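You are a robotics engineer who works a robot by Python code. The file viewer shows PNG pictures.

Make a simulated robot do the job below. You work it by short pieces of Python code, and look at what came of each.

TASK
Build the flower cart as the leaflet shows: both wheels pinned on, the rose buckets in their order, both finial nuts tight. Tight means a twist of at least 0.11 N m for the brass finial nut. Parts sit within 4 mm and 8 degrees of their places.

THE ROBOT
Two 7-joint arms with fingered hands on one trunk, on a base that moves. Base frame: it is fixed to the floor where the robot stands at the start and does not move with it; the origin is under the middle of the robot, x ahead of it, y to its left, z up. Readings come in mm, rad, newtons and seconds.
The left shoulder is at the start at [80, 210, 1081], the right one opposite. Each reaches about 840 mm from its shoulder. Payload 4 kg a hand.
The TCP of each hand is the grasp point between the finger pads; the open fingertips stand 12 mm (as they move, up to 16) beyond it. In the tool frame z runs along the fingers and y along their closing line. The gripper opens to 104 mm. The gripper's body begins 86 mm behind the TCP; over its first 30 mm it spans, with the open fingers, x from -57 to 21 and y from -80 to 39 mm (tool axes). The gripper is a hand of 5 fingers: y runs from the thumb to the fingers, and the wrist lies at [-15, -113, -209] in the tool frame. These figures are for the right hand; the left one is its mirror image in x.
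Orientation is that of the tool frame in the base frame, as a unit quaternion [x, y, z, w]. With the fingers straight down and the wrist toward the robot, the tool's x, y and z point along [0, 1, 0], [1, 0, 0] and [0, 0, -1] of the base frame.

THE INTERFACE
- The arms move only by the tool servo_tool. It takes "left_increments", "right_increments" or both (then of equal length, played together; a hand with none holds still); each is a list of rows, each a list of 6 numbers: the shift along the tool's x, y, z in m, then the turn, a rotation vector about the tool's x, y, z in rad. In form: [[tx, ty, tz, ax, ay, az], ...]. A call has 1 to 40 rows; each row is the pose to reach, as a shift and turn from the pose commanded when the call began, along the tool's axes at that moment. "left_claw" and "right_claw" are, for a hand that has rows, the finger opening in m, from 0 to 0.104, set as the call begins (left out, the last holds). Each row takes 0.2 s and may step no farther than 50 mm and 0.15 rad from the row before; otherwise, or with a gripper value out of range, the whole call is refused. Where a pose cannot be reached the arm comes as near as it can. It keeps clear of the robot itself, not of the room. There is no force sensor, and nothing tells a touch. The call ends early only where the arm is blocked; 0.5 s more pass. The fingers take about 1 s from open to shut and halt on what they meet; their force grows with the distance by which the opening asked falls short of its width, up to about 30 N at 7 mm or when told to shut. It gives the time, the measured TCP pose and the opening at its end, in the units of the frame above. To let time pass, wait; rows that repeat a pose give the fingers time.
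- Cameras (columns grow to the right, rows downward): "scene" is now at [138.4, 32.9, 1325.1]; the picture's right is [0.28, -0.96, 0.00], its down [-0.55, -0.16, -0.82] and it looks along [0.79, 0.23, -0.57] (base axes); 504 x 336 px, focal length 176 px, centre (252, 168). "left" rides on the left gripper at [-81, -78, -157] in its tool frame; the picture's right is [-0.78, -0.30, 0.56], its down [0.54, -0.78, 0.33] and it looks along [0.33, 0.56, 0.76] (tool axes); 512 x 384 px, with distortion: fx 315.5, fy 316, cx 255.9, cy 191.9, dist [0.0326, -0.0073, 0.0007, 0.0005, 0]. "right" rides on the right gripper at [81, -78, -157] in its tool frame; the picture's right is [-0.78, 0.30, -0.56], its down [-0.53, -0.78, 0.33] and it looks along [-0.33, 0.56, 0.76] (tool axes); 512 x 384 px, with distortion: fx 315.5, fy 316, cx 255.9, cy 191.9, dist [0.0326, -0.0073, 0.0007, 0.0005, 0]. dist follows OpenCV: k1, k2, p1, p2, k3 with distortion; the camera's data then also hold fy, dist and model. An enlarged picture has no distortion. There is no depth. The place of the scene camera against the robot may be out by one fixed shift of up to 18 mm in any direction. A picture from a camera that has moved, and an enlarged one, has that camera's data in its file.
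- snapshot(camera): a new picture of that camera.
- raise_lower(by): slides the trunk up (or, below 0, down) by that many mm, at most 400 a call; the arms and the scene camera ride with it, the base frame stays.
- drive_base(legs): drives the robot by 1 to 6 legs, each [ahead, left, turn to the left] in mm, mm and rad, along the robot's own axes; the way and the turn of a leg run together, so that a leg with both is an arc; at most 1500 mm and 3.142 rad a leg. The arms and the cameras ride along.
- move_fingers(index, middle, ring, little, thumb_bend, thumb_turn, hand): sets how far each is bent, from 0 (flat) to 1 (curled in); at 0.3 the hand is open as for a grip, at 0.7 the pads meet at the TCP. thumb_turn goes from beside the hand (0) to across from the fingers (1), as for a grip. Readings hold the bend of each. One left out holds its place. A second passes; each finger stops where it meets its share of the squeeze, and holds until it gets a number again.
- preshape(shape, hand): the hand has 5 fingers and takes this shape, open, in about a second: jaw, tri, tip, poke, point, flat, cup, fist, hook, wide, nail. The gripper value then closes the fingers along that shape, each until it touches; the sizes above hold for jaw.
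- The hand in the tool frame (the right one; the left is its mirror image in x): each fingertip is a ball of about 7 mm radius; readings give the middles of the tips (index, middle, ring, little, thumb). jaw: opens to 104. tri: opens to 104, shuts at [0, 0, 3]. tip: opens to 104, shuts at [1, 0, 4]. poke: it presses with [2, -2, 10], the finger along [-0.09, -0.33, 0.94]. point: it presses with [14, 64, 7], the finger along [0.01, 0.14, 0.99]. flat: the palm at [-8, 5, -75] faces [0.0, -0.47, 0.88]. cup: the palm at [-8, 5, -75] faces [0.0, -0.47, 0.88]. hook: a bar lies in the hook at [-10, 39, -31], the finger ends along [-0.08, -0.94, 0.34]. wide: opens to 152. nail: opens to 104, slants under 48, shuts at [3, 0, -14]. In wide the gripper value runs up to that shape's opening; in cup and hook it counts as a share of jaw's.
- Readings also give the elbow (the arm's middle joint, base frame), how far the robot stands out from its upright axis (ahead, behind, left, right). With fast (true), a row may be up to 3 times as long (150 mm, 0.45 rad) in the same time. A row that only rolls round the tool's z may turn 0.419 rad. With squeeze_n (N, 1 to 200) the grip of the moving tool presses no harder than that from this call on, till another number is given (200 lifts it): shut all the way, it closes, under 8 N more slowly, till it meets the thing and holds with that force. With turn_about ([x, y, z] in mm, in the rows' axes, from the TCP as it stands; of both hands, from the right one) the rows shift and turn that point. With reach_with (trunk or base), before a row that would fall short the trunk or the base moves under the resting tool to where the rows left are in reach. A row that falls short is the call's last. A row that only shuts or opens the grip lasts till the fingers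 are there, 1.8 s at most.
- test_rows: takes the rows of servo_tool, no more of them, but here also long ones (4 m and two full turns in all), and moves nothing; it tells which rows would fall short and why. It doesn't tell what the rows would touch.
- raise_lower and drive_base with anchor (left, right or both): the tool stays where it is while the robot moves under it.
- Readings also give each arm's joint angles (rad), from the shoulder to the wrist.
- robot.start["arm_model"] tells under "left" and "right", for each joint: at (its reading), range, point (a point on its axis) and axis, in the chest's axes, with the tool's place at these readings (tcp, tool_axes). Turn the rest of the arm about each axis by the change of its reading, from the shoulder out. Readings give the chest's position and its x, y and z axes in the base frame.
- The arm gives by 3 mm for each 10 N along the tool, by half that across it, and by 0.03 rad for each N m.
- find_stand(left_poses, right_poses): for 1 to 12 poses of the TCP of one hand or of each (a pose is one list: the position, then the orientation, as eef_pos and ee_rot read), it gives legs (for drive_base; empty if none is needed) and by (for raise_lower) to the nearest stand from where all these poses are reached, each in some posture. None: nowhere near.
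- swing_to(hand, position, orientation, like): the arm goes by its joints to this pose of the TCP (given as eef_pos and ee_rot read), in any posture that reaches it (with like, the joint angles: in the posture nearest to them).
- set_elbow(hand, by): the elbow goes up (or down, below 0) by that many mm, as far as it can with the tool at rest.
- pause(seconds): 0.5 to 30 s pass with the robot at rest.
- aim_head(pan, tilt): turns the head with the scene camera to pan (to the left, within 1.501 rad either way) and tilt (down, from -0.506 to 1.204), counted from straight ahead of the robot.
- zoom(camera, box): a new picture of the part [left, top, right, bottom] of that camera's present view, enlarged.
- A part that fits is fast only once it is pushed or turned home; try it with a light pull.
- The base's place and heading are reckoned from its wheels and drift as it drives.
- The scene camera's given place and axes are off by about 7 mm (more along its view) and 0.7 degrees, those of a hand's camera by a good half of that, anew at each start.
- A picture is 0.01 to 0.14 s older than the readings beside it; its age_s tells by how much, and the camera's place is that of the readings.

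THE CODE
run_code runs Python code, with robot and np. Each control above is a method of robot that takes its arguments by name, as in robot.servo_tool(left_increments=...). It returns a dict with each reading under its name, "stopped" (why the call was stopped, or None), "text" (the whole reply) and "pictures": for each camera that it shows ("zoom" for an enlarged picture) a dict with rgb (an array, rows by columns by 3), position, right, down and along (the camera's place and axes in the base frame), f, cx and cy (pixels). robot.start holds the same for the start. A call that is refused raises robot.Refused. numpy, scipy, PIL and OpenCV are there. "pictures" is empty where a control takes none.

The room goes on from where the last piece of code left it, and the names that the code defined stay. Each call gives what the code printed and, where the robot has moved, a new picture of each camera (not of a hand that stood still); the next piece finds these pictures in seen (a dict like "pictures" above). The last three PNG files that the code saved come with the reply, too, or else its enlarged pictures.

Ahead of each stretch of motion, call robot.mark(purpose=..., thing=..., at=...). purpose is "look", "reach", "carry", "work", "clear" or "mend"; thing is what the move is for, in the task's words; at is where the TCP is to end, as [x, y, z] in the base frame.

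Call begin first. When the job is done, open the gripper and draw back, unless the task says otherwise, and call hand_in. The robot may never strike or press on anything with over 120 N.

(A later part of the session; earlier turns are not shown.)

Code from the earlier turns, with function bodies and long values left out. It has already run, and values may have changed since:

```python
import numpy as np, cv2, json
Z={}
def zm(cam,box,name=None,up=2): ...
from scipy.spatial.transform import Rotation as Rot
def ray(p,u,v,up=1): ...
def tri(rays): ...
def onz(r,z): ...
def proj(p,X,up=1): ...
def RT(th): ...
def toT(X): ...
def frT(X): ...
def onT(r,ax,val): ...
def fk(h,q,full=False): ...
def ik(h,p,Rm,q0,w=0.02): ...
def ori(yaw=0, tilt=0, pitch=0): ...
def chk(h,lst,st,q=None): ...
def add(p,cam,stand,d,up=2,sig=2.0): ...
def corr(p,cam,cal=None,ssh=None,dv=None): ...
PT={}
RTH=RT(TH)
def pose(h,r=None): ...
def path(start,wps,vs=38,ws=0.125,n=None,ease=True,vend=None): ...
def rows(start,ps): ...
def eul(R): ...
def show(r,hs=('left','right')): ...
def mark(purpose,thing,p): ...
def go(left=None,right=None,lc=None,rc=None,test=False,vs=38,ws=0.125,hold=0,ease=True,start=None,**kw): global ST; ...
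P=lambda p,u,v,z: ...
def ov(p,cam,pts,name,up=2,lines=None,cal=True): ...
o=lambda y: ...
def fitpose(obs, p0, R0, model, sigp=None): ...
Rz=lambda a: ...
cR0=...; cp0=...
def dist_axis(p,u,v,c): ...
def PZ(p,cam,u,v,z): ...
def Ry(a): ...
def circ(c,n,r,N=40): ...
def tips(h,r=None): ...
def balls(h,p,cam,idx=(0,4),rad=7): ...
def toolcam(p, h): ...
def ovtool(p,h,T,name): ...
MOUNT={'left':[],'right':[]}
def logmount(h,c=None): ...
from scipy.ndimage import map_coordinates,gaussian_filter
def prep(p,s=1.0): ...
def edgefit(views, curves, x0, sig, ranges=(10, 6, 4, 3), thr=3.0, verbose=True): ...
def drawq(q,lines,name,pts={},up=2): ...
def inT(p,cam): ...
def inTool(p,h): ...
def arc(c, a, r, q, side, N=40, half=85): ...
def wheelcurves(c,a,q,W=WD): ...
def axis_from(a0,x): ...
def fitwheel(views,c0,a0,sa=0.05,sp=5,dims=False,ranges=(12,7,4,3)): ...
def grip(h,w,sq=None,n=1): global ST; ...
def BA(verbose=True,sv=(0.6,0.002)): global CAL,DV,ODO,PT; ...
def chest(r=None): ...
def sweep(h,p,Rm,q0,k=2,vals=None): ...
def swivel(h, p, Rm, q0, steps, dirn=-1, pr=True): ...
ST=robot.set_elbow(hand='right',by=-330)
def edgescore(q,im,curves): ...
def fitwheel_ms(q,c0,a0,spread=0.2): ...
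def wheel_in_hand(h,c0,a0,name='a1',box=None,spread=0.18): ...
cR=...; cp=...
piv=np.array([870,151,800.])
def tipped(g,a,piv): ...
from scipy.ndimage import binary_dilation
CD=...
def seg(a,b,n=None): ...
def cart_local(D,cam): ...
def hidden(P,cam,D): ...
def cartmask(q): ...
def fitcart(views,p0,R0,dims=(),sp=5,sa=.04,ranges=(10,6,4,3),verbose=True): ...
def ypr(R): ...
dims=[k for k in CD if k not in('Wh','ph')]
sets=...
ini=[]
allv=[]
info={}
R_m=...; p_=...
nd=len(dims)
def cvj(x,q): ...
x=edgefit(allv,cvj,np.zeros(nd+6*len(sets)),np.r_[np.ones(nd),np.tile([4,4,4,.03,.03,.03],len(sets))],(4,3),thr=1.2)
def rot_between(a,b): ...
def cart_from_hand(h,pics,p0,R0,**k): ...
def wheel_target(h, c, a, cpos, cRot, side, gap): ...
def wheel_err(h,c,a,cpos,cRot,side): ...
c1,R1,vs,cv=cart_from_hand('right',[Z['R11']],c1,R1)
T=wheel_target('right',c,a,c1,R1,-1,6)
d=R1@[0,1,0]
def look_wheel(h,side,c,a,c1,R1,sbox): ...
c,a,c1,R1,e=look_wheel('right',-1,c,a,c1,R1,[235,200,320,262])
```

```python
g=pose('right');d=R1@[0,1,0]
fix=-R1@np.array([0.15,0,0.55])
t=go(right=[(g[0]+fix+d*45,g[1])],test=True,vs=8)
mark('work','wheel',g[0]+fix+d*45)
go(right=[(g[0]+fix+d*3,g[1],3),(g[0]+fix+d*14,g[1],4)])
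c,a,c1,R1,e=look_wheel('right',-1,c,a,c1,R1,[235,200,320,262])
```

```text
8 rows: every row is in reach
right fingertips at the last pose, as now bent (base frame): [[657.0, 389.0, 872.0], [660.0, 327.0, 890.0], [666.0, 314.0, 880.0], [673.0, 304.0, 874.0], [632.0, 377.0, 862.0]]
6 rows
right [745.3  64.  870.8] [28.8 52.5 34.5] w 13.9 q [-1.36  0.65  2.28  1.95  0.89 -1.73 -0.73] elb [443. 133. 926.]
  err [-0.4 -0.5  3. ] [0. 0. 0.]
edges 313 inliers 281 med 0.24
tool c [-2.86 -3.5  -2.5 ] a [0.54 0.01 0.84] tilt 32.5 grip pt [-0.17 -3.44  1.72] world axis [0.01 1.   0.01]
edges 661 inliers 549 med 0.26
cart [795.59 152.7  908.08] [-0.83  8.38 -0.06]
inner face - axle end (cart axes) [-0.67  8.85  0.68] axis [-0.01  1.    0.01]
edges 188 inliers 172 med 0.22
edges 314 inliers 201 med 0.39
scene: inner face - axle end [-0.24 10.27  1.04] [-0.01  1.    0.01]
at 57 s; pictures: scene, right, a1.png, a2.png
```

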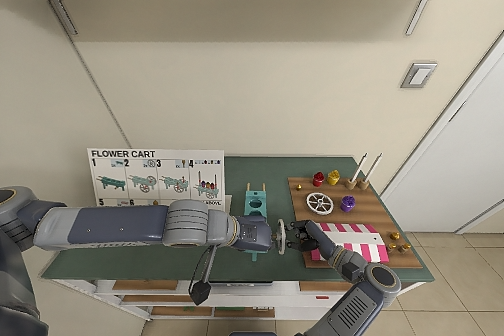

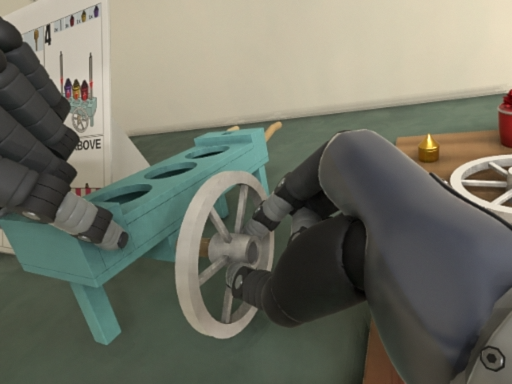

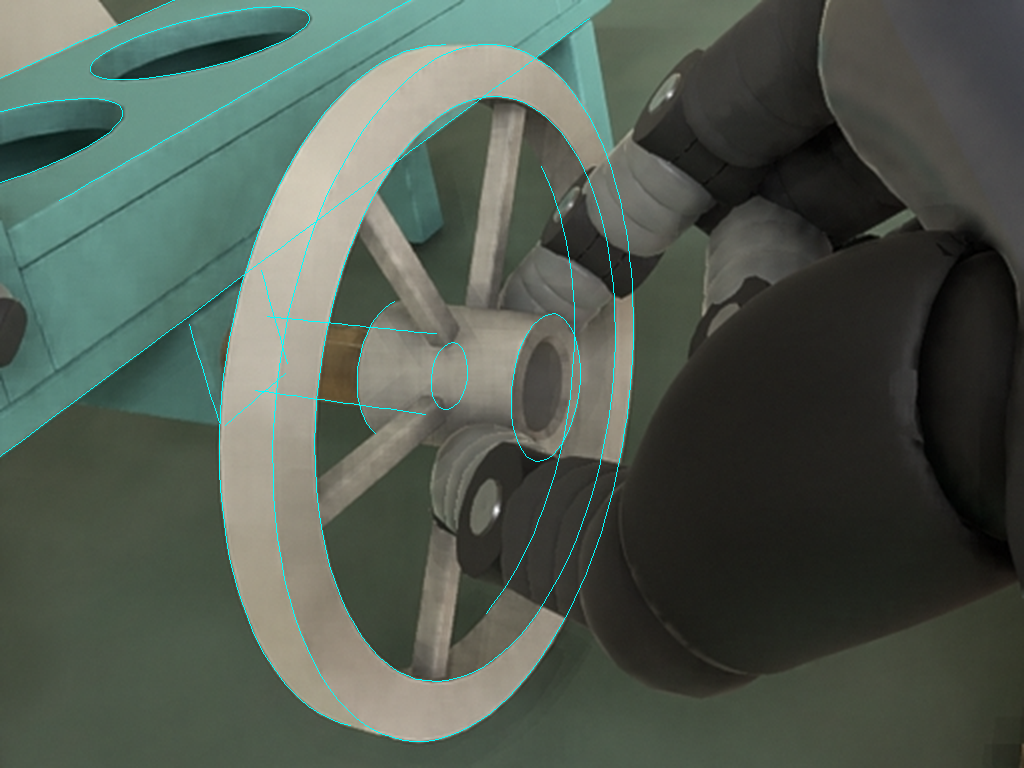

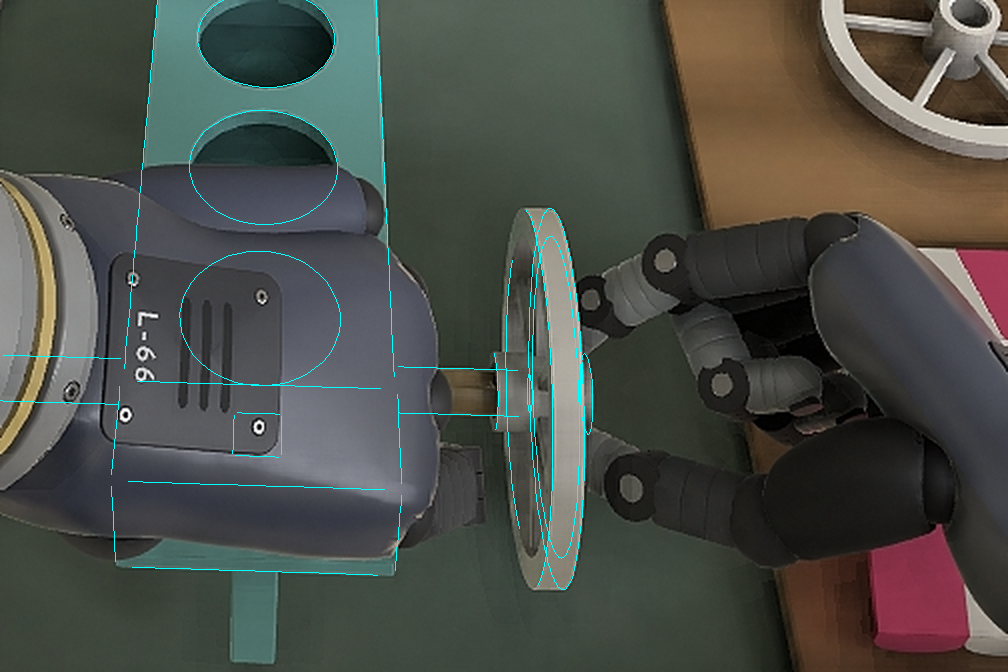

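```python
g=pose('right');d=R1@[0,1,0]
fix=R1@np.array([0.4,0,-0.5])
go(right=[(g[0]+fix+d*8,g[1],6),(g[0]+fix+d*31.5,g[1],6)])
c,a,c1,R1,e=look_wheel('right',-1,c,a,c1,R1,[235,200,320,262])
```

```text
7 rows
right [744.9  95.7 868.1] [28.8 52.5 34.5] w 13.9 q [-1.46  0.73  2.31  1.97  0.85 -1.65 -0.78] elb [427. 154. 942.]
  err [-1.1  0.2 -2.1] [0. 0. 0.]
edges 282 inliers 255 med 0.02
tool c [-2.71 -3.58 -2.72] a [0.53 0.03 0.85] tilt 32.1 grip pt [-0.05 -3.44  1.51] world axis [0.02 1.   0.01]
edges 696 inliers 610 med 0.26
cart [795.71 153.25 906.54] [-1.25  8.    0.41]
inner face - axle end (cart axes) [-1.21 39.1   0.29] axis [0. 1. 0.]
edges 190 inliers 162 med 0.22
edges 249 inliers 124 med 1.0
scene: inner face - axle end [-0.19 39.31 -0.15] [-0.    1.   -0.02]
at 58 s; pictures: scene, right, a1.png, a2.png
```

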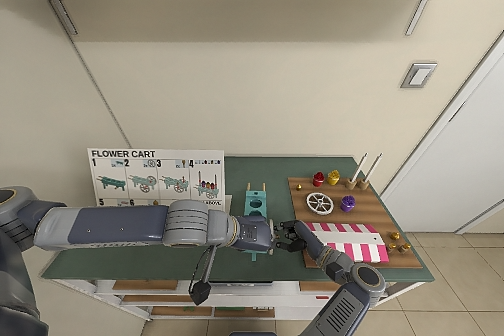

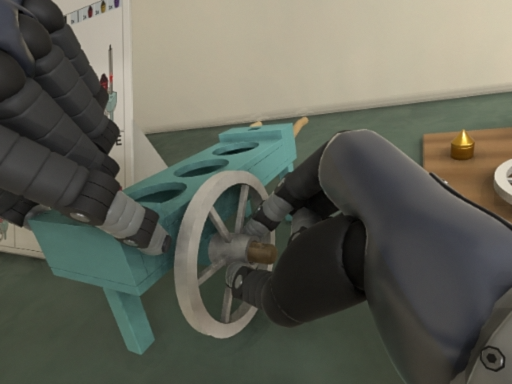

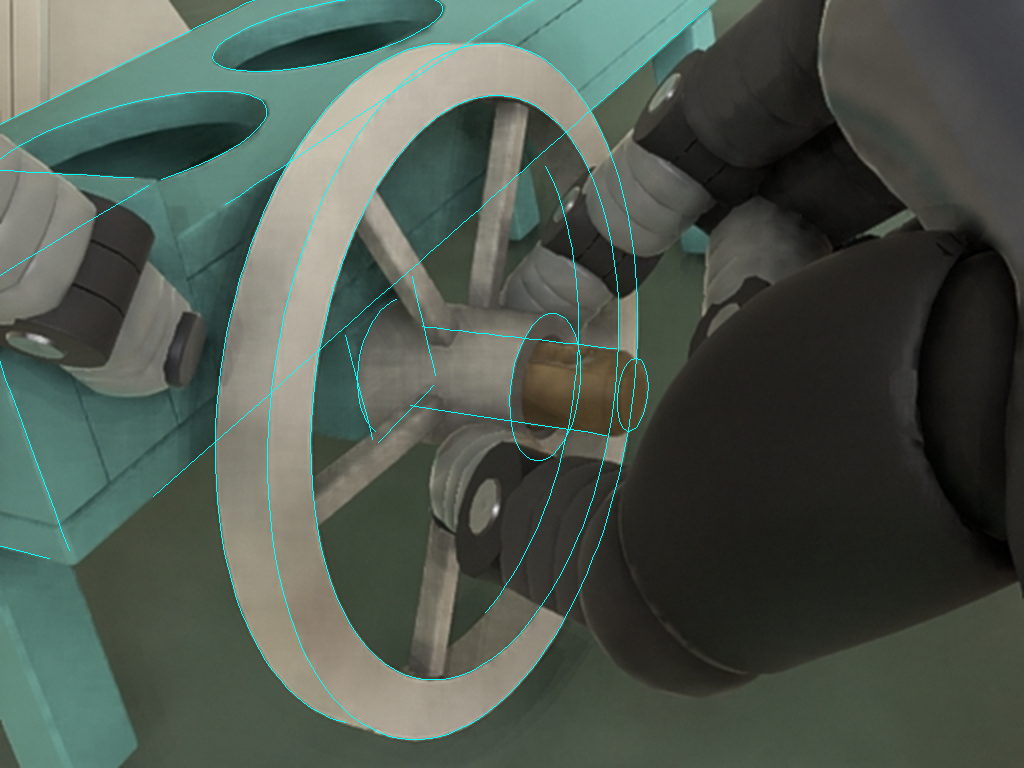

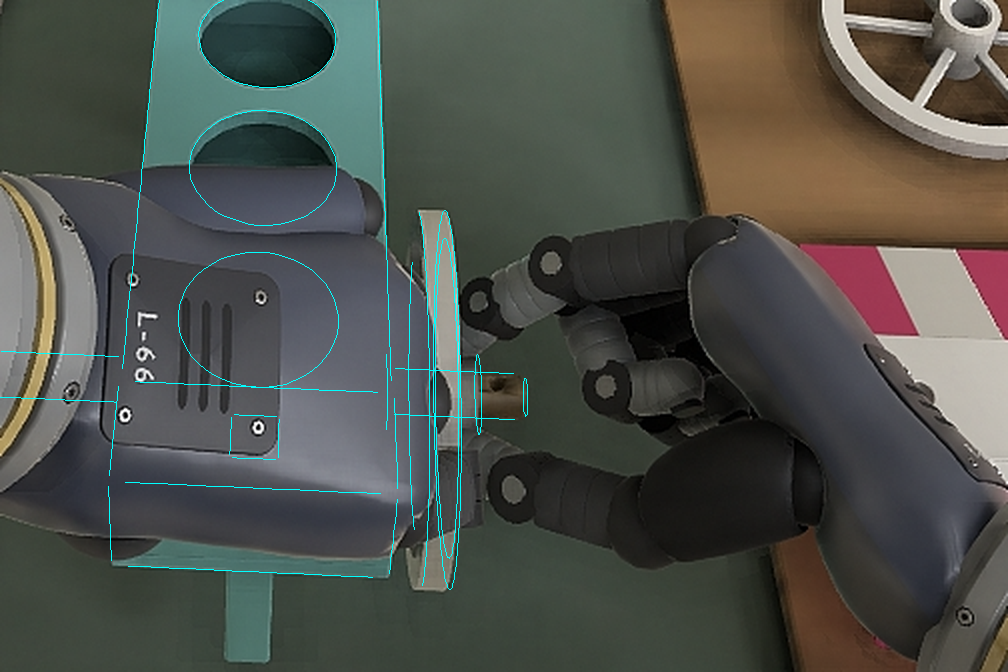

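```python
g=pose('right')
go(right=[(g[0]+d*2.2,g[1],2)],ease=False,hold=1)
c,a,c1,R1,e=look_wheel('right',-1,c,a,c1,R1,[235,200,320,262])
```

```text
2 rows
right [745.6  95.6 869.2] [28.8 52.4 34.5] w 13.9 q [-1.46  0.73  2.31  1.97  0.84 -1.65 -0.78] elb [430. 151. 944.]
  err [ 0.7 -2.3  1.1] [-0.08 -0.06 -0.04]
edges 285 inliers 259 med 0.03
tool c [-3.09 -3.59 -2.79] a [0.53 0.02 0.84] tilt 32.3 grip pt [-0.42 -3.47  1.44] world axis [0.02 1.   0.01]
edges 700 inliers 598 med 0.26
cart [796.28 153.01 907.41] [-1.06  8.    0.44]
inner face - axle end (cart axes) [-1.2  39.14  0.27] axis [-0.  1. -0.]
edges 184 inliers 161 med 0.24
edges 256 inliers 129 med 0.99
scene: inner face - axle end [ 23.11  34.97 -33.69] [ 0.02  1.   -0.02]
at 59 s; pictures: scene, a1.png, a2.png
```

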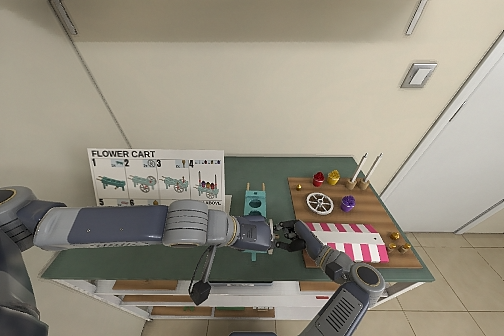

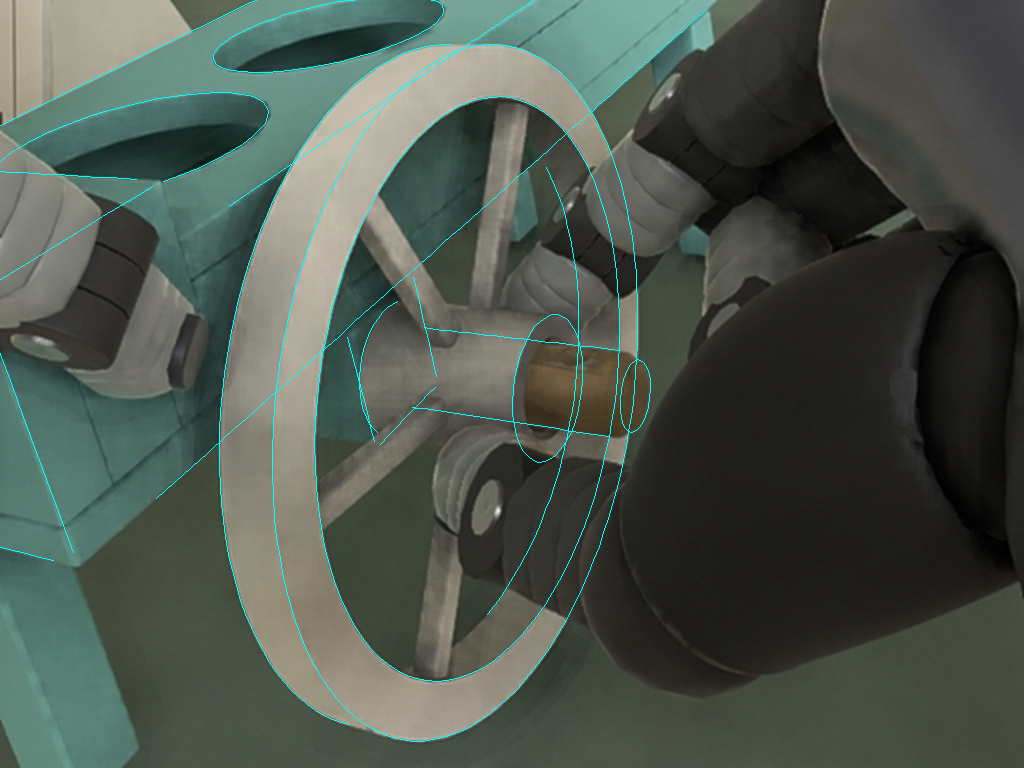

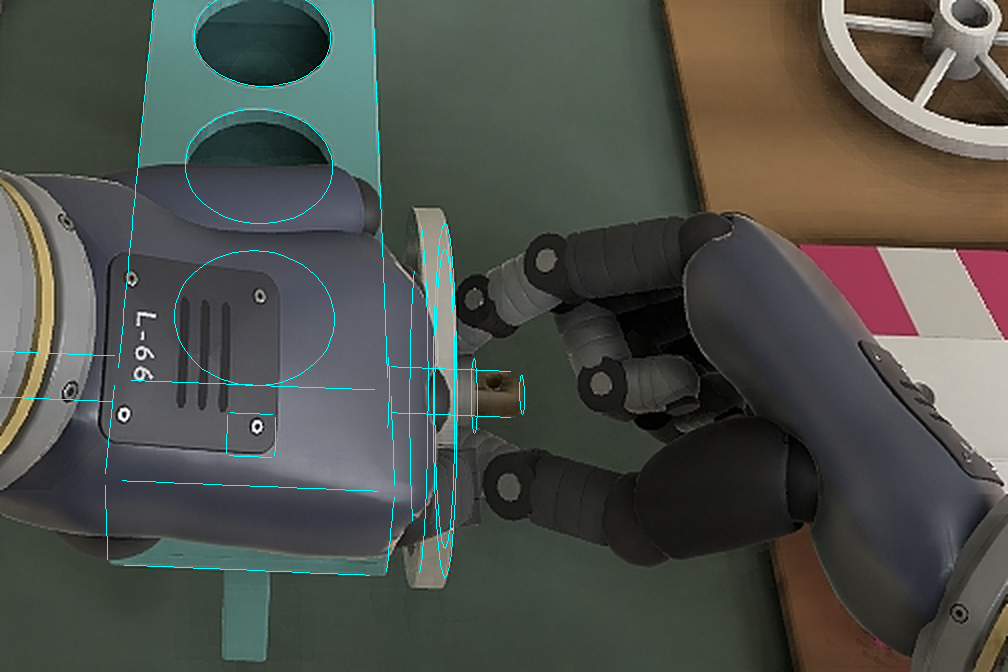

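```python
g=pose('right')
mark('clear','wheel',g[0]-d*70+[0,0,50])
grip('right',40)
go(right=[(g[0]-d*22+[0,0,2],g[1],10),(g[0]-d*50+[0,0,20],g[1],20),(g[0]-d*110+[-10,0,75],Ry(-15)@ori(3,48),30)])
gl=pose('left')
w=[tipped(gl,a_,piv) for a_ in (-4,-7.5,-9.3)]
mark('carry','cart body',w[-1][0])
go(left=w,vs=9)
Z['t']=zm('scene',[225,180,345,260],'a2');Z['t2']=zm('right',[0,110,260,384],'a1')
```

```text
right w 42.2 tips [[-0.3, 27.5, 3.9], [-7.6, -3.8, -46.8], [0.1, -27.9, 3.3]] 
9 rows
right [734.3 -15.7 944.7] [18.5 44.8 21.5] w 41.9 q [-0.91  0.14  1.63  2.17  1.07 -1.74 -0.15] elb [433. -12. 862.]
  err [ 0.3 -1.3  0.4] [-0.26 -0.12 -0.25]
6 rows
left [682.5 153.6 884.3] [-90.9  31.    0.4] w 65.3 q [ 0.73  1.24 -1.9   2.28  0.55 -0.91  0.02] elb [ 614.  568. 1070.]
  err [-1.2  1.2  1.4] [-0.28  0.21  0.04]
at 64 s; pictures: scene, right, left, a2.png, a1.png
```

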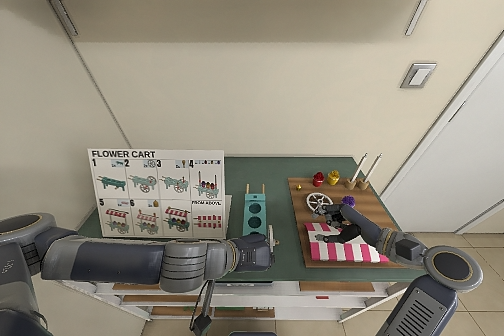

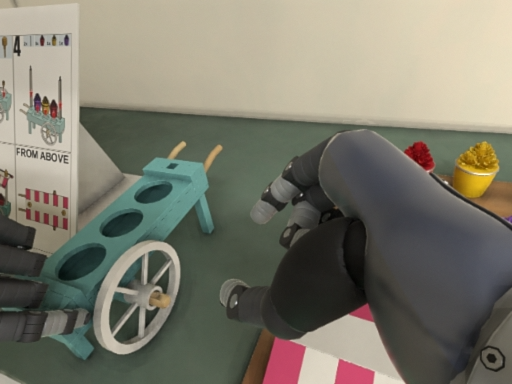

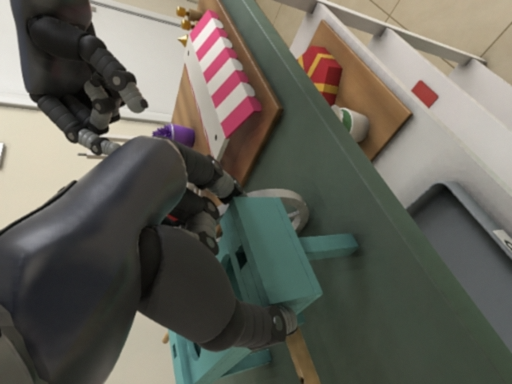

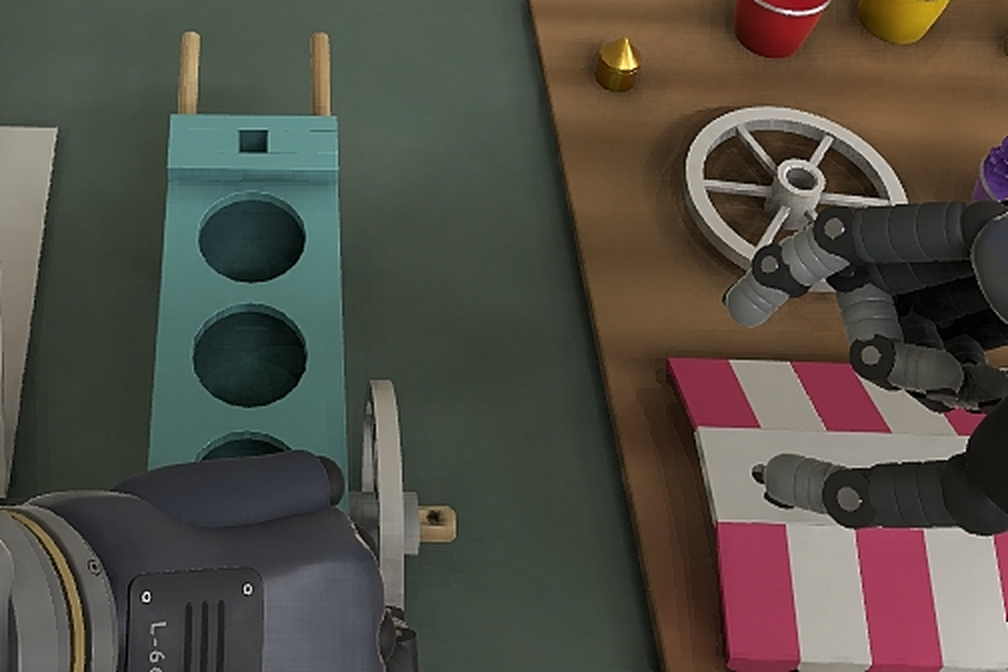

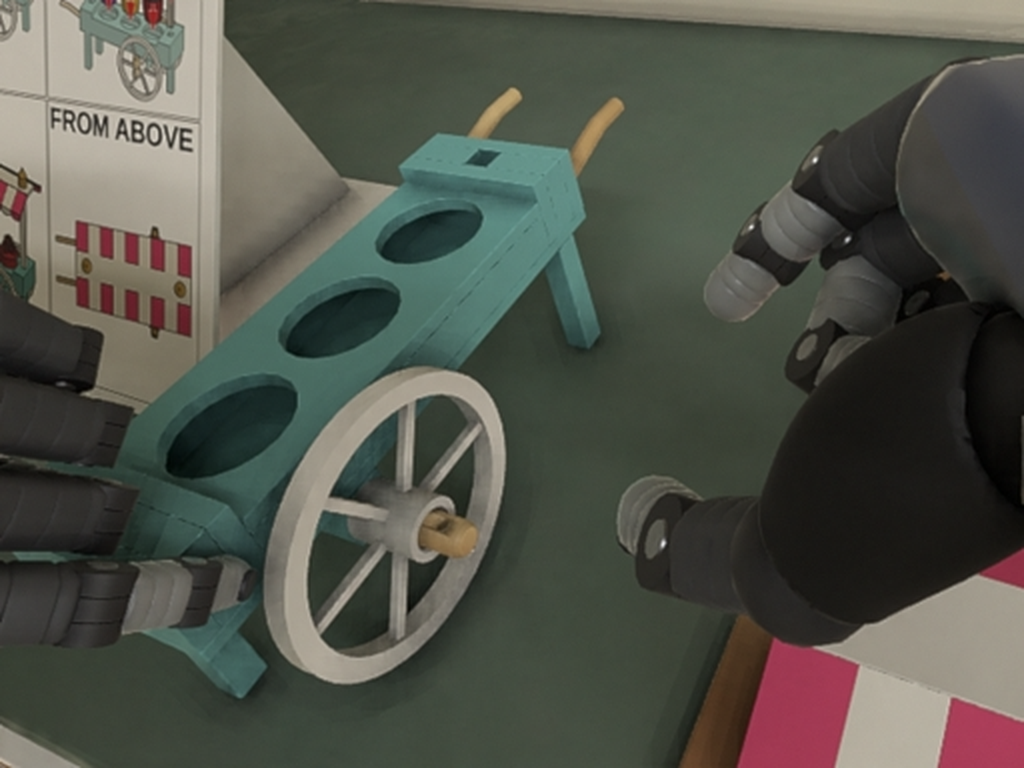

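```python
def ikw(h,p,Rm,q0,w=0.02):
    c0,Rc=chest();q,e,er=ik(h,Rc.T@(np.array(p,float)-c0),Rc.T@Rm,np.array(q0,float),w);P=fk(h,q,True)[2]
    print(h,'q',q.round(2),'e',round(e,1),round(er,2),'elb',(c0+Rc@P[3]).round(),'wr',(c0+Rc@P[5]).round());return q
def jpath(h,q1,n=7):
    c0,Rc=chest();q0=np.array(ST[h+'_joint angles']);s=1 if h=='right' else -1
    for t in np.linspace(0,1,n):
        p,R,P=fk(h,q0+(np.array(q1)-q0)*t,True);print('tcp',(c0+Rc@p).round(),eul(Rc@R).round(),'elb',(c0+Rc@P[3]).round(),'wr',(c0+Rc@P[5]).round(),'cam',(c0+Rc@(p+R@[81*s,-78,-157])).round())
def swing(h,p,Rm,like=None):
    global ST
    kw={} if like is None else dict(like=[float(v) for v in like])
    ST=robot.swing_to(hand=h,position=frT(p).tolist(),orientation=Rot.from_matrix(RTH@Rm).as_quat().tolist(),**kw);show(ST,[h])
qs=ikw('right',[700,-255,985],ori(65,-10),[1.2,1.1,-1.0,1.8,1.2,-1.6,0.0])
jpath('right',qs)
RwL=ori(-67,32);wL=toT(PT['whL']);gL=wL+[0,0,-5.3]-RwL@[0,-2,3]
gl=pose('left')
wl=[(gl[0]+[0,0,55],gl[1],25),([790,50,975],ori(-78,30)),(gL+[-15,5,62],RwL)]
ql=ikw('left',gL,RwL,ST['left_joint angles'])
```

```text
right q [ 1.54  1.   -0.81  1.72  1.6  -1.92 -1.12] e 0.0 0.0 elb [ 419. -304.  987.] wr [ 632. -349. 1194.]
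tcp [732. -16. 948.] [19. 45. 22.] elb [431. -12. 863.] wr [ 596. -186. 1045.] cam [ 616.  -81. 1087.]
tcp [759.  -3. 993.] [38. 38. 39.] elb [479.  -3. 870.] wr [ 625. -191. 1054.] cam [ 621.  -86. 1100.]
tcp [ 783.  -17. 1043.] [47. 22. 48.] elb [531. -31. 881.] wr [ 652. -211. 1090.] cam [ 627. -102. 1118.]
tcp [ 795.  -50. 1076.] [51.  3. 46.] elb [564. -93. 898.] wr [ 666. -239. 1140.] cam [ 630. -130. 1135.]
tcp [ 794. -101. 1076.] [ 55. -12.  34.] elb [ 560. -176.  921.] wr [ 666. -270. 1186.] cam [ 626. -170. 1144.]
tcp [ 769. -172. 1043.] [ 61. -17.  17.] elb [ 509. -255.  950.] wr [ 657. -303. 1208.] cam [ 610. -221. 1141.]
tcp [ 700. -255.  985.] [ 65. -10.  -0.] elb [ 419. -304.  987.] wr [ 632. -349. 1194.] cam [ 570. -280. 1126.]
left q [-0.5   1.31 -1.61  0.69  0.74 -0.75  0.21] e 0.1 0.0 elb [ 681.  244. 1083.] wr [ 770.  -35. 1017.]
at 64 s; pictures: none, as the robot has not moved
```

```python
mark('clear','wheel',[700,-255,985])
swing('right',[700,-255,985],ori(65,-10),qs)
mark('clear','cart body',wl[0][0])
grip('left',96)
t=go(left=wl+[(gL,RwL)],test=True)
if 'every row' in t['text']:
    mark('reach','wheel',gL)
    go(left=wl[:1]+[([735,110,965],ori(-85,30))],vs=32,ease=True) if False else None
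    go(left=wl,vs=34)
    logmount('left')
    Z['L12']=zm('left',[220,170,400,330],'a1');Z['S12']=zm('scene',[215,178,305,268],'a2')
```

```text
right [ 700.4 -255.8  985.2] [64.8 -9.8  0.2] w 41.9 q [ 1.64  1.11 -0.95  1.72  1.71 -1.8  -1.13] elb [ 391. -318. 1014.]
left w 92.4 tips [[-0.2, 54.5, 3.5], [8.0, -3.0, -46.7], [-0.1, -56.0, 3.9]] 
15 rows: every row is in reach
left fingertips at the last pose, as now bent (base frame): [[911.0, 226.0, 828.0], [856.0, 252.0, 875.0], [860.0, 262.0, 891.0], [863.0, 267.0, 902.0], [832.0, 303.0, 829.0]]
14 rows
left [888.1 -96.4 891. ] [-67.3  32.   -0.3] w 92.4 q [-0.42  1.4  -1.58  0.91  0.76 -0.92  0.22] elb [ 697.  264. 1106.]
  err [-1.6  0.1 -2.2] [ 0.27  0.08 -0.14]
at 75 s; pictures: scene, right, left, a1.png, a2.png
```

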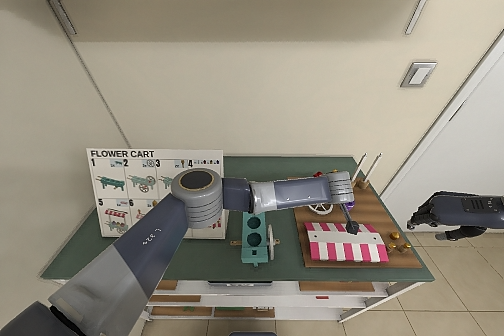

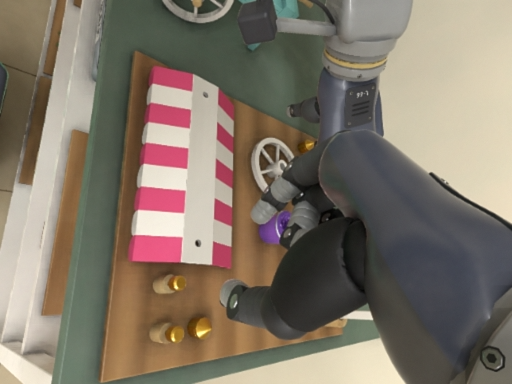

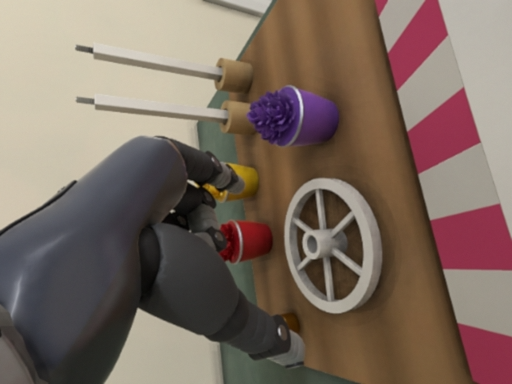

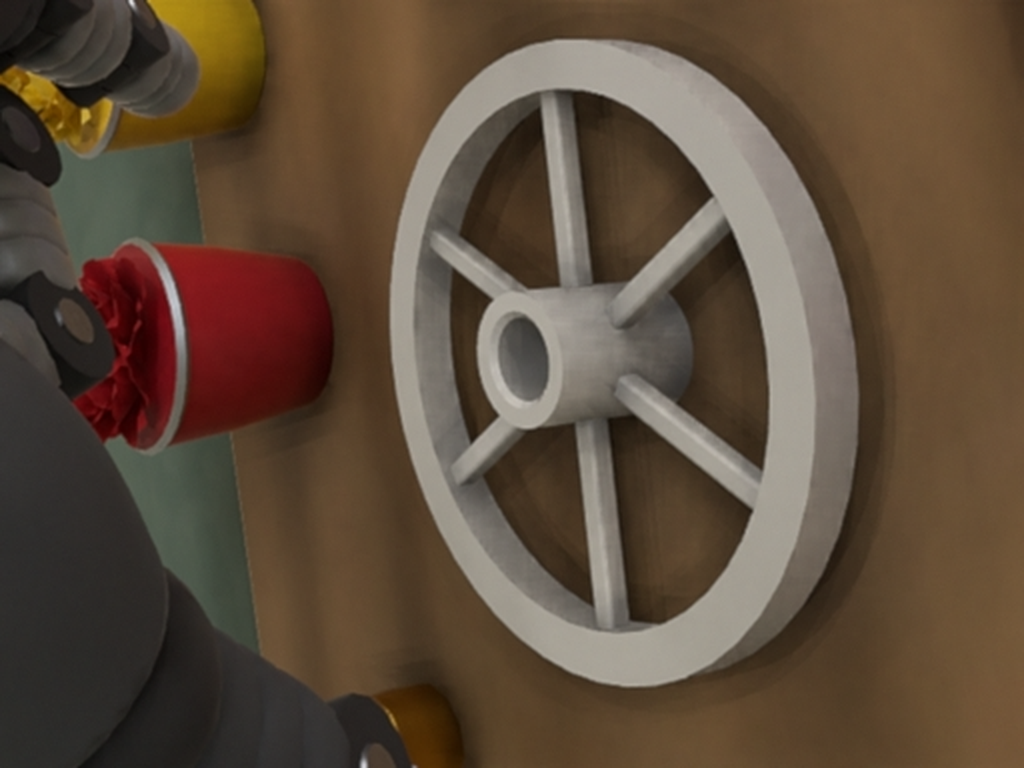

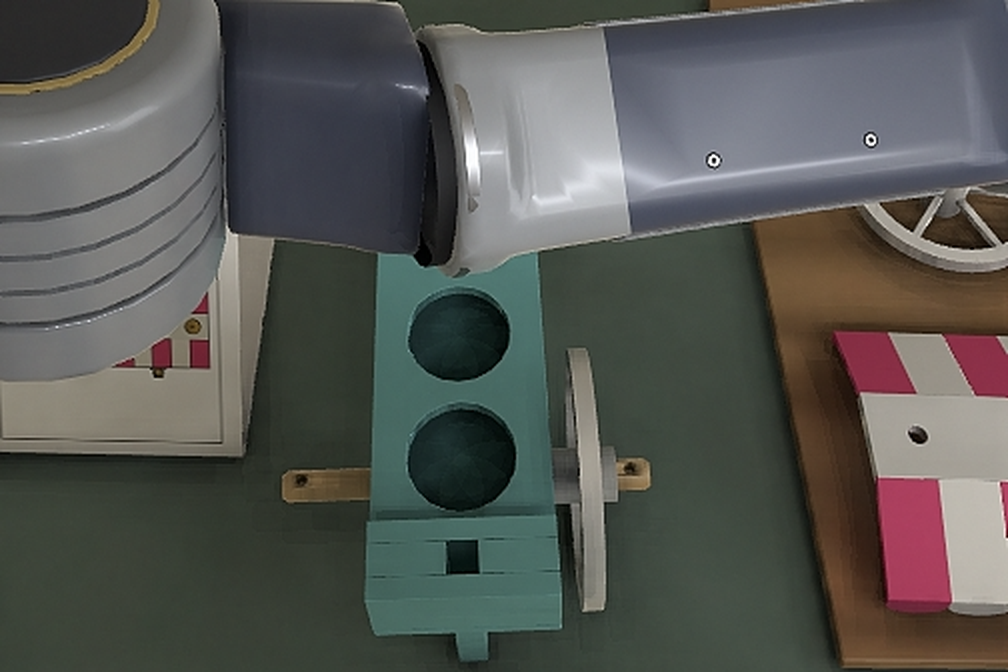

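```python
logmount('right')
Z['L12p']=zm('left',[65,25,345,165],'a1');Z['R12p']=zm('right',[120,225,250,365],'a2');Z['R12a']=zm('right',[110,45,330,280],'a3')
pp,RR=pose('left')
cL,aL,_W=fitwheel([inTool(Z['L12'],'left')],RR.T@(wL-pp),RR.T@[0,0,-1.],sa=0.03,ranges=(20,12,7,4,3));print(pp+RR@cL,RR@aL,wL)
print(np.mean(MOUNT['right'],0),np.mean(MOUNT['left'],0))
```

```text
edges 367 inliers 357 med 0.01
[905.85 -97.24 835.83] [ 0.  0. -1.] [905.39 -99.01 833.99]
[  86.66  -69.05 -161.47   -0.75    0.28   -0.59   -0.53   -0.79    0.31   -0.38    0.54    0.73] [ -77.39 -211.23 -204.17   -0.78   -0.26    0.54    0.47   -0.74    0.32    0.28    0.51    0.75]
at 75 s; pictures: a1.png, a2.png, a3.png
```

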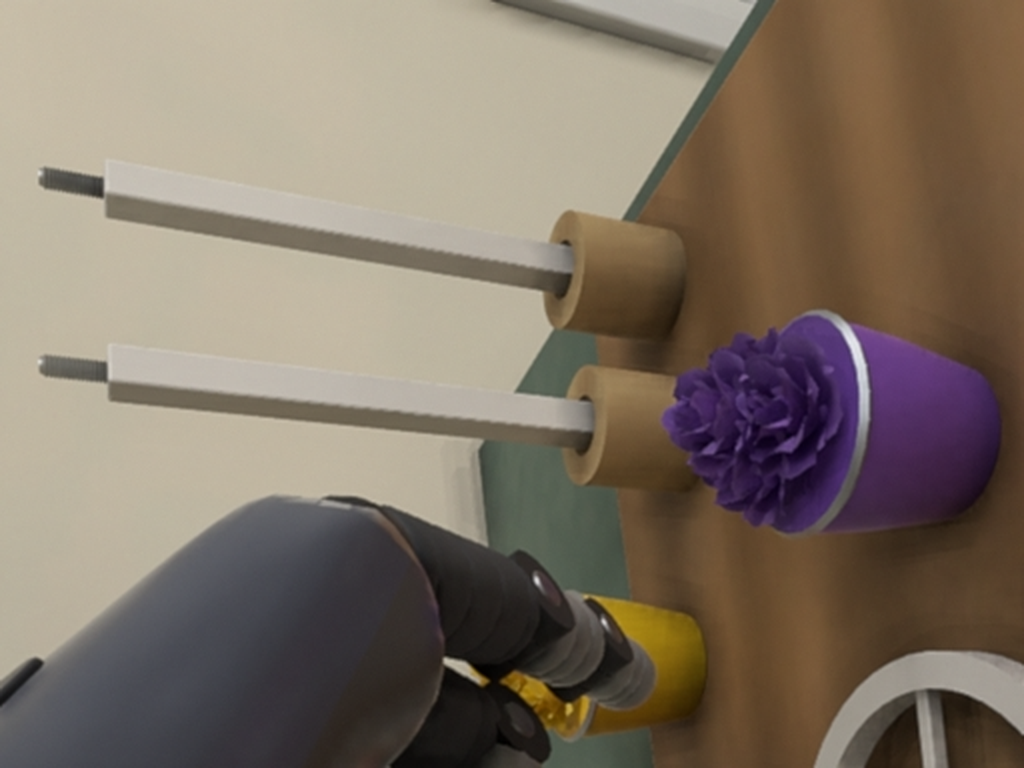

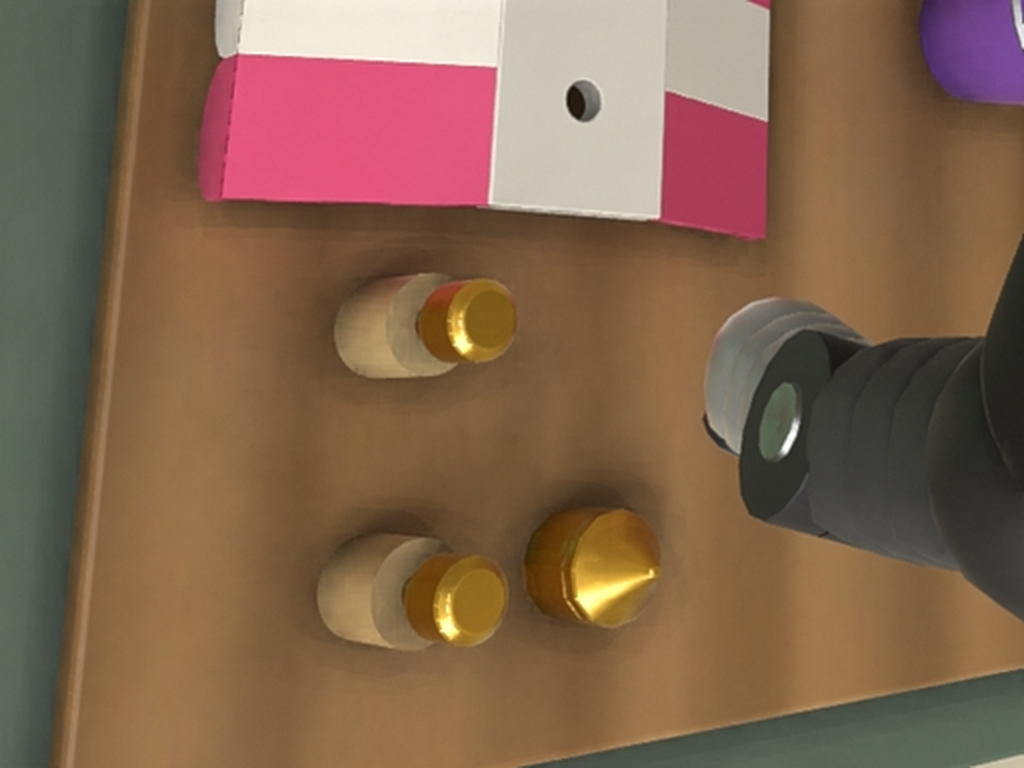

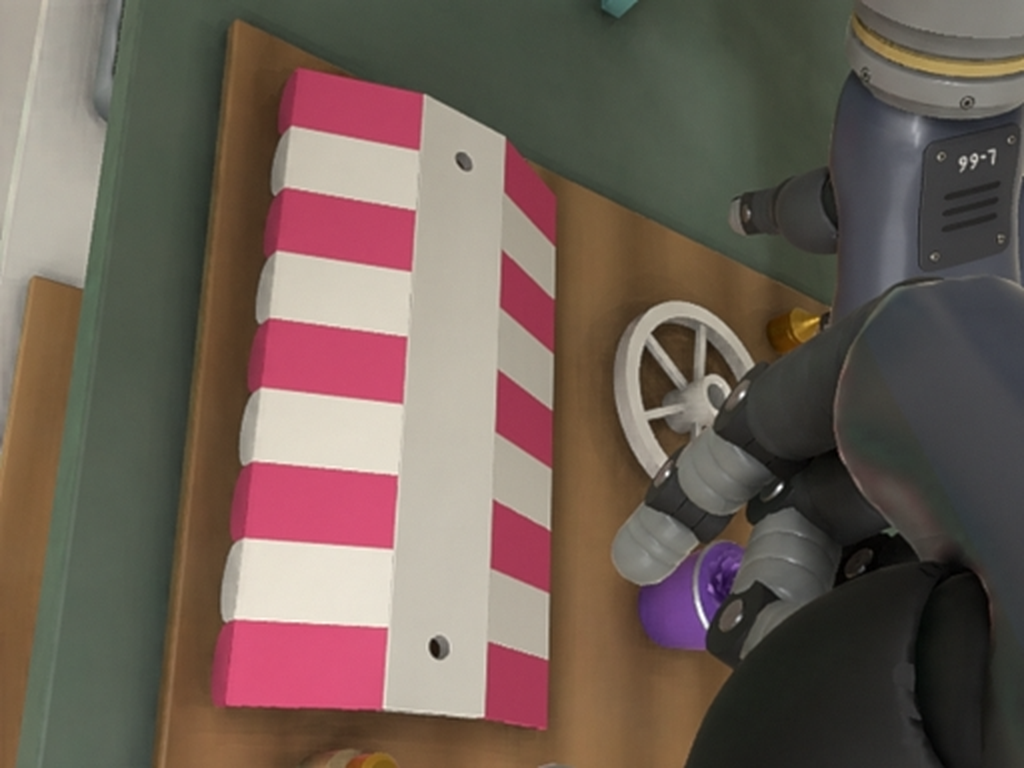

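```python
for h in MOUNT:
    M=np.array(MOUNT[h]);ok=np.linalg.norm(np.abs(M[:,:3])-[81,78,157],axis=1)<4;MOUNT[h]=list(M[ok]);print(h,ok.sum(),M[ok].mean(0).round(3).tolist(),M[ok][:,:3].std(0))
add(Z['L12p'],'left',1,dict(post1=(40,366),post2=(40,177)));add(Z['L12'],'left',1,dict(whL=(521,359)))
add(Z['R12p'],'right',1,dict(aHR=(584,101),rRN=(490,204),rRF=(661,217),aFR=(766,238),pin1=(489,319),pin2=(476,599),nutR=(655,573)))
add(Z['R12a'],'right',1,dict(aHL=(463,161),rLN=(423,93),rLF=(505,136),tNL=(236,22)))
BA(['post1','post2','pin1','pin2','nutR','nutL','whL','aHL','aHR'],sv=(0.8,0.002))
cL,aL,_W=fitwheel([inTool(Z['L12'],'left')],cL,aL,sa=0.03,ranges=(7,4,3));hubL=pp+RR@cL;print(hubL)
gL=hubL+[0,0,-5.3]-RwL@[0,-2,3]
go(left=[(gL+[-3,1,18],RwL,18),(gL,RwL,8)],lc=40)
print(ST['left_fingertips'])
pp,RR=pose('left')
cL,aL,_=wheel_in_hand('left',RR.T@(hubL-pp),RR.T@[0,0,-1.],spread=.02)
```

```text
left 1 [-80.859, -78.728, -156.994, -0.776, -0.297, 0.556, 0.535, -0.778, 0.331, 0.334, 0.554, 0.763] [0. 0. 0.]
right 6 [81.06, -77.927, -156.726, -0.776, 0.296, -0.558, -0.535, -0.777, 0.332, -0.335, 0.556, 0.761] [0.61 0.59 0.66]
rms 0.59 bad [('nutR', 'scene', [-3.6, 0.3])]
left [ 1.  -1.8 -3.4] [-0.16  0.03  0.1 ] sd [1.  0.9 1.2] [0.12 0.11 0.11]
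right [ 2.2  0.2 -2.6] [-0.21  0.1   0.21] sd [0.8 0.7 1. ] [0.09 0.11 0.09]
scene [-4.4  6.1 11.9] [-0.26 -0.01 -0.06] sd [1.3 1.5 1.4] [0.12 0.12 0.11]
aHR [ 755.7 -228.1  839.7] [0.9 0.7 1.1]
aHL [759.1 -42.2 839.7] [0.8 0.6 1.1]
nutL [987.7 -33.  837.9] [0.9 0.6 1.1]
whL [906.1 -98.8 833.5] [0.9 0.6 1.1]
pin1 [ 732.8 -269.   847.2] [1.  0.7 1.1]
nutR [ 775.8 -313.8  838. ] [1.1 0.7 1.2]
pin2 [ 733.4 -313.7  846.5] [1.2 0.7 1.5]
post1 [1007.2 -256.2  987.2] [2.1 0.8 1.1]
post2 [1007.7 -311.2  987.1] [2.  0.9 1.2]
edges 365 inliers 356 med 0.02
[906.38 -97.38 835.68]
7 rows
left [906.8 -97.7 835.5] [-66.9  32.1   0.3] w 38.8 q [-0.47  1.31 -1.58  0.74  0.7  -0.78  0.21] elb [ 686.  253. 1075.]
  err [1.1 2.1 2.6] [-0.23 -0.17 -0.03]
[[0.1, 26.1, 3.7], [8.9, -4.4, -46.7], [25.6, -7.1, -55.3], [36.4, -7.7, -61.3], [-0.2, -28.5, 3.3]]
edges 319 inliers 302 med 0.01
tool c [ 0.14 -0.68  0.57] a [-0.53 -0.01  0.85] tilt -32.0 grip pt [-2.51 -0.71  4.81] world axis [-0.  0. -1.]
at 78 s; pictures: scene, left, a1.png
```

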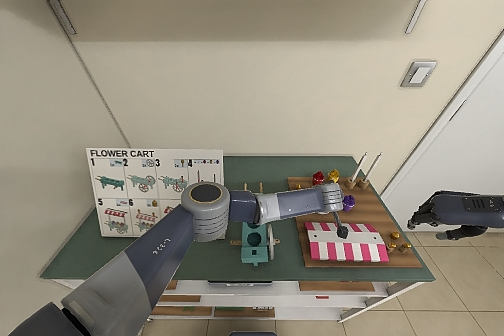

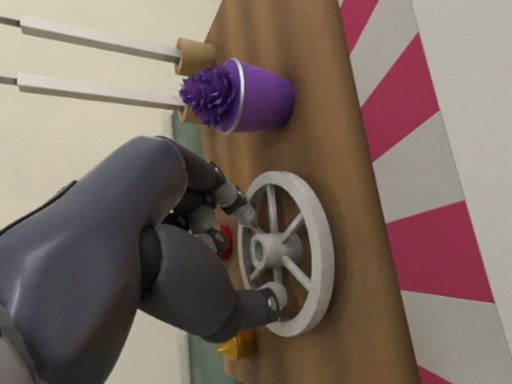

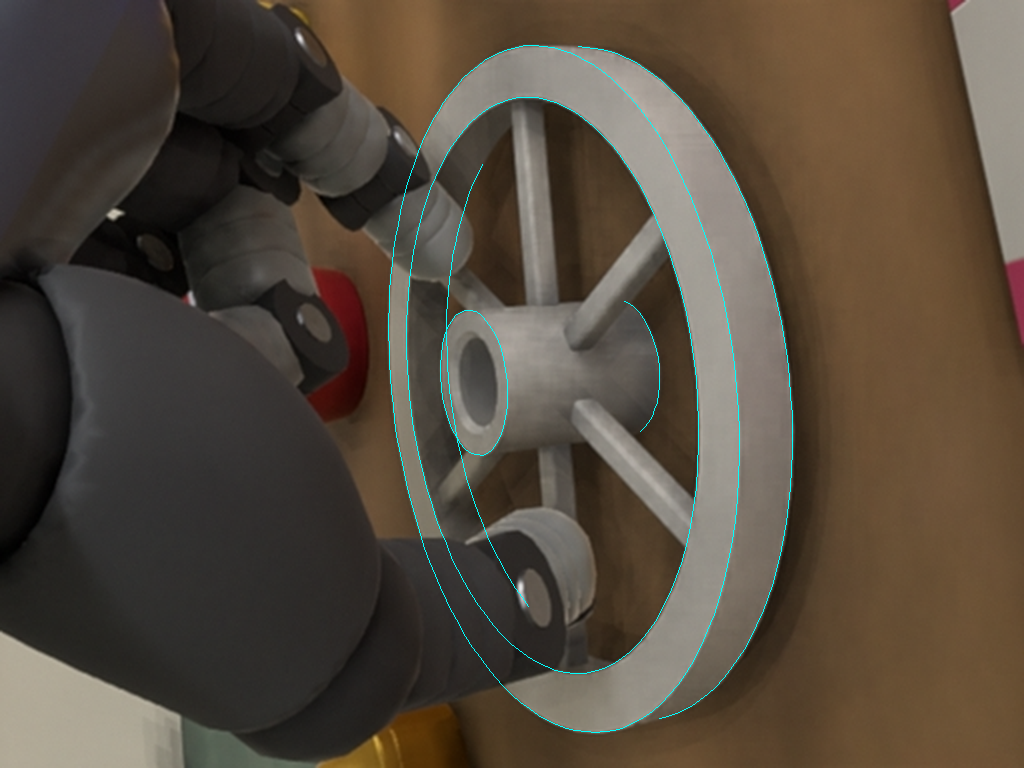

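```python
def rel(h,d,rv=(0,0,0),n=1,hold=0,**kw):
    global ST
    d=np.array(d,float)/1000;rv=np.array(rv,float)
    ST=robot.servo_tool(**{h+'_increments':[np.r_[d*k/n,rv*k/n].tolist() for k in list(range(1,n+1))+[n]*hold]},**kw);show(ST,[h])
rel('left',[-2.5,1.3,2.3])
grip('left',0,10)
g=pose('left')
mark('carry','wheel',g[0]+[-8,5,60])
go(left=[(g[0]+[0,0,20],g[1],10),(g[0]+[-8,8,70],g[1],22)])
print(ST['left_fingertips'])
cL,aL,_=wheel_in_hand('left',cL+[2.5,-2,-2.3],aL,spread=.08)
RWl=Ry(-15)@ori(0,-58)
wl=[([840,40,985],ori(-55,15)),([760,200,990],Ry(-5)@ori(-25,-20)),([715,290,950],Ry(-12)@ori(-5,-48)),([730,285,905],RWl)]
go(left=wl+[([744,255,868],RWl),([744,210,868],RWl)],test=True)
```

```text
left [ 904.8 -102.6  830.7] [-67.2  32.2   0.2] w 38.8 q [-0.48  1.3  -1.58  0.73  0.7  -0.78  0.22] elb [ 684.  250. 1073.]
left w 15.4 tips [[-0.7, 13.0, 3.7], [8.8, -4.1, -51.3], [0.4, -17.3, 1.7]] 
6 rows
left [899.1 -92.9 900.7] [-67.   32.1   0.3] w 15.3 q [-0.4   1.4  -1.54  0.91  0.75 -0.92  0.19] elb [ 701.  271. 1106.]
  err [2.1 1.3 0. ] [ 0.03 -0.   -0.1 ]
[[-0.8, 11.7, 3.6], [8.3, -3.0, -58.9], [24.8, -4.2, -66.3], [36.7, -5.7, -70.6], [0.8, -17.3, 2.7]]
edges 319 inliers 293 med 0.01
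tool c [ 3.1  -1.87 -1.39] a [-0.55 -0.01  0.83] tilt -33.4 grip pt [ 0.35 -1.93  2.78] world axis [-0.02 -0.   -1.  ]
22 rows: every row is in reach
left fingertips at the last pose, as now bent (base frame): [[612.0, 485.0, 871.0], [570.0, 530.0, 892.0], [565.0, 545.0, 881.0], [562.0, 554.0, 873.0], [586.0, 475.0, 863.0]]
at 82 s; pictures: scene, left, a1.png
```

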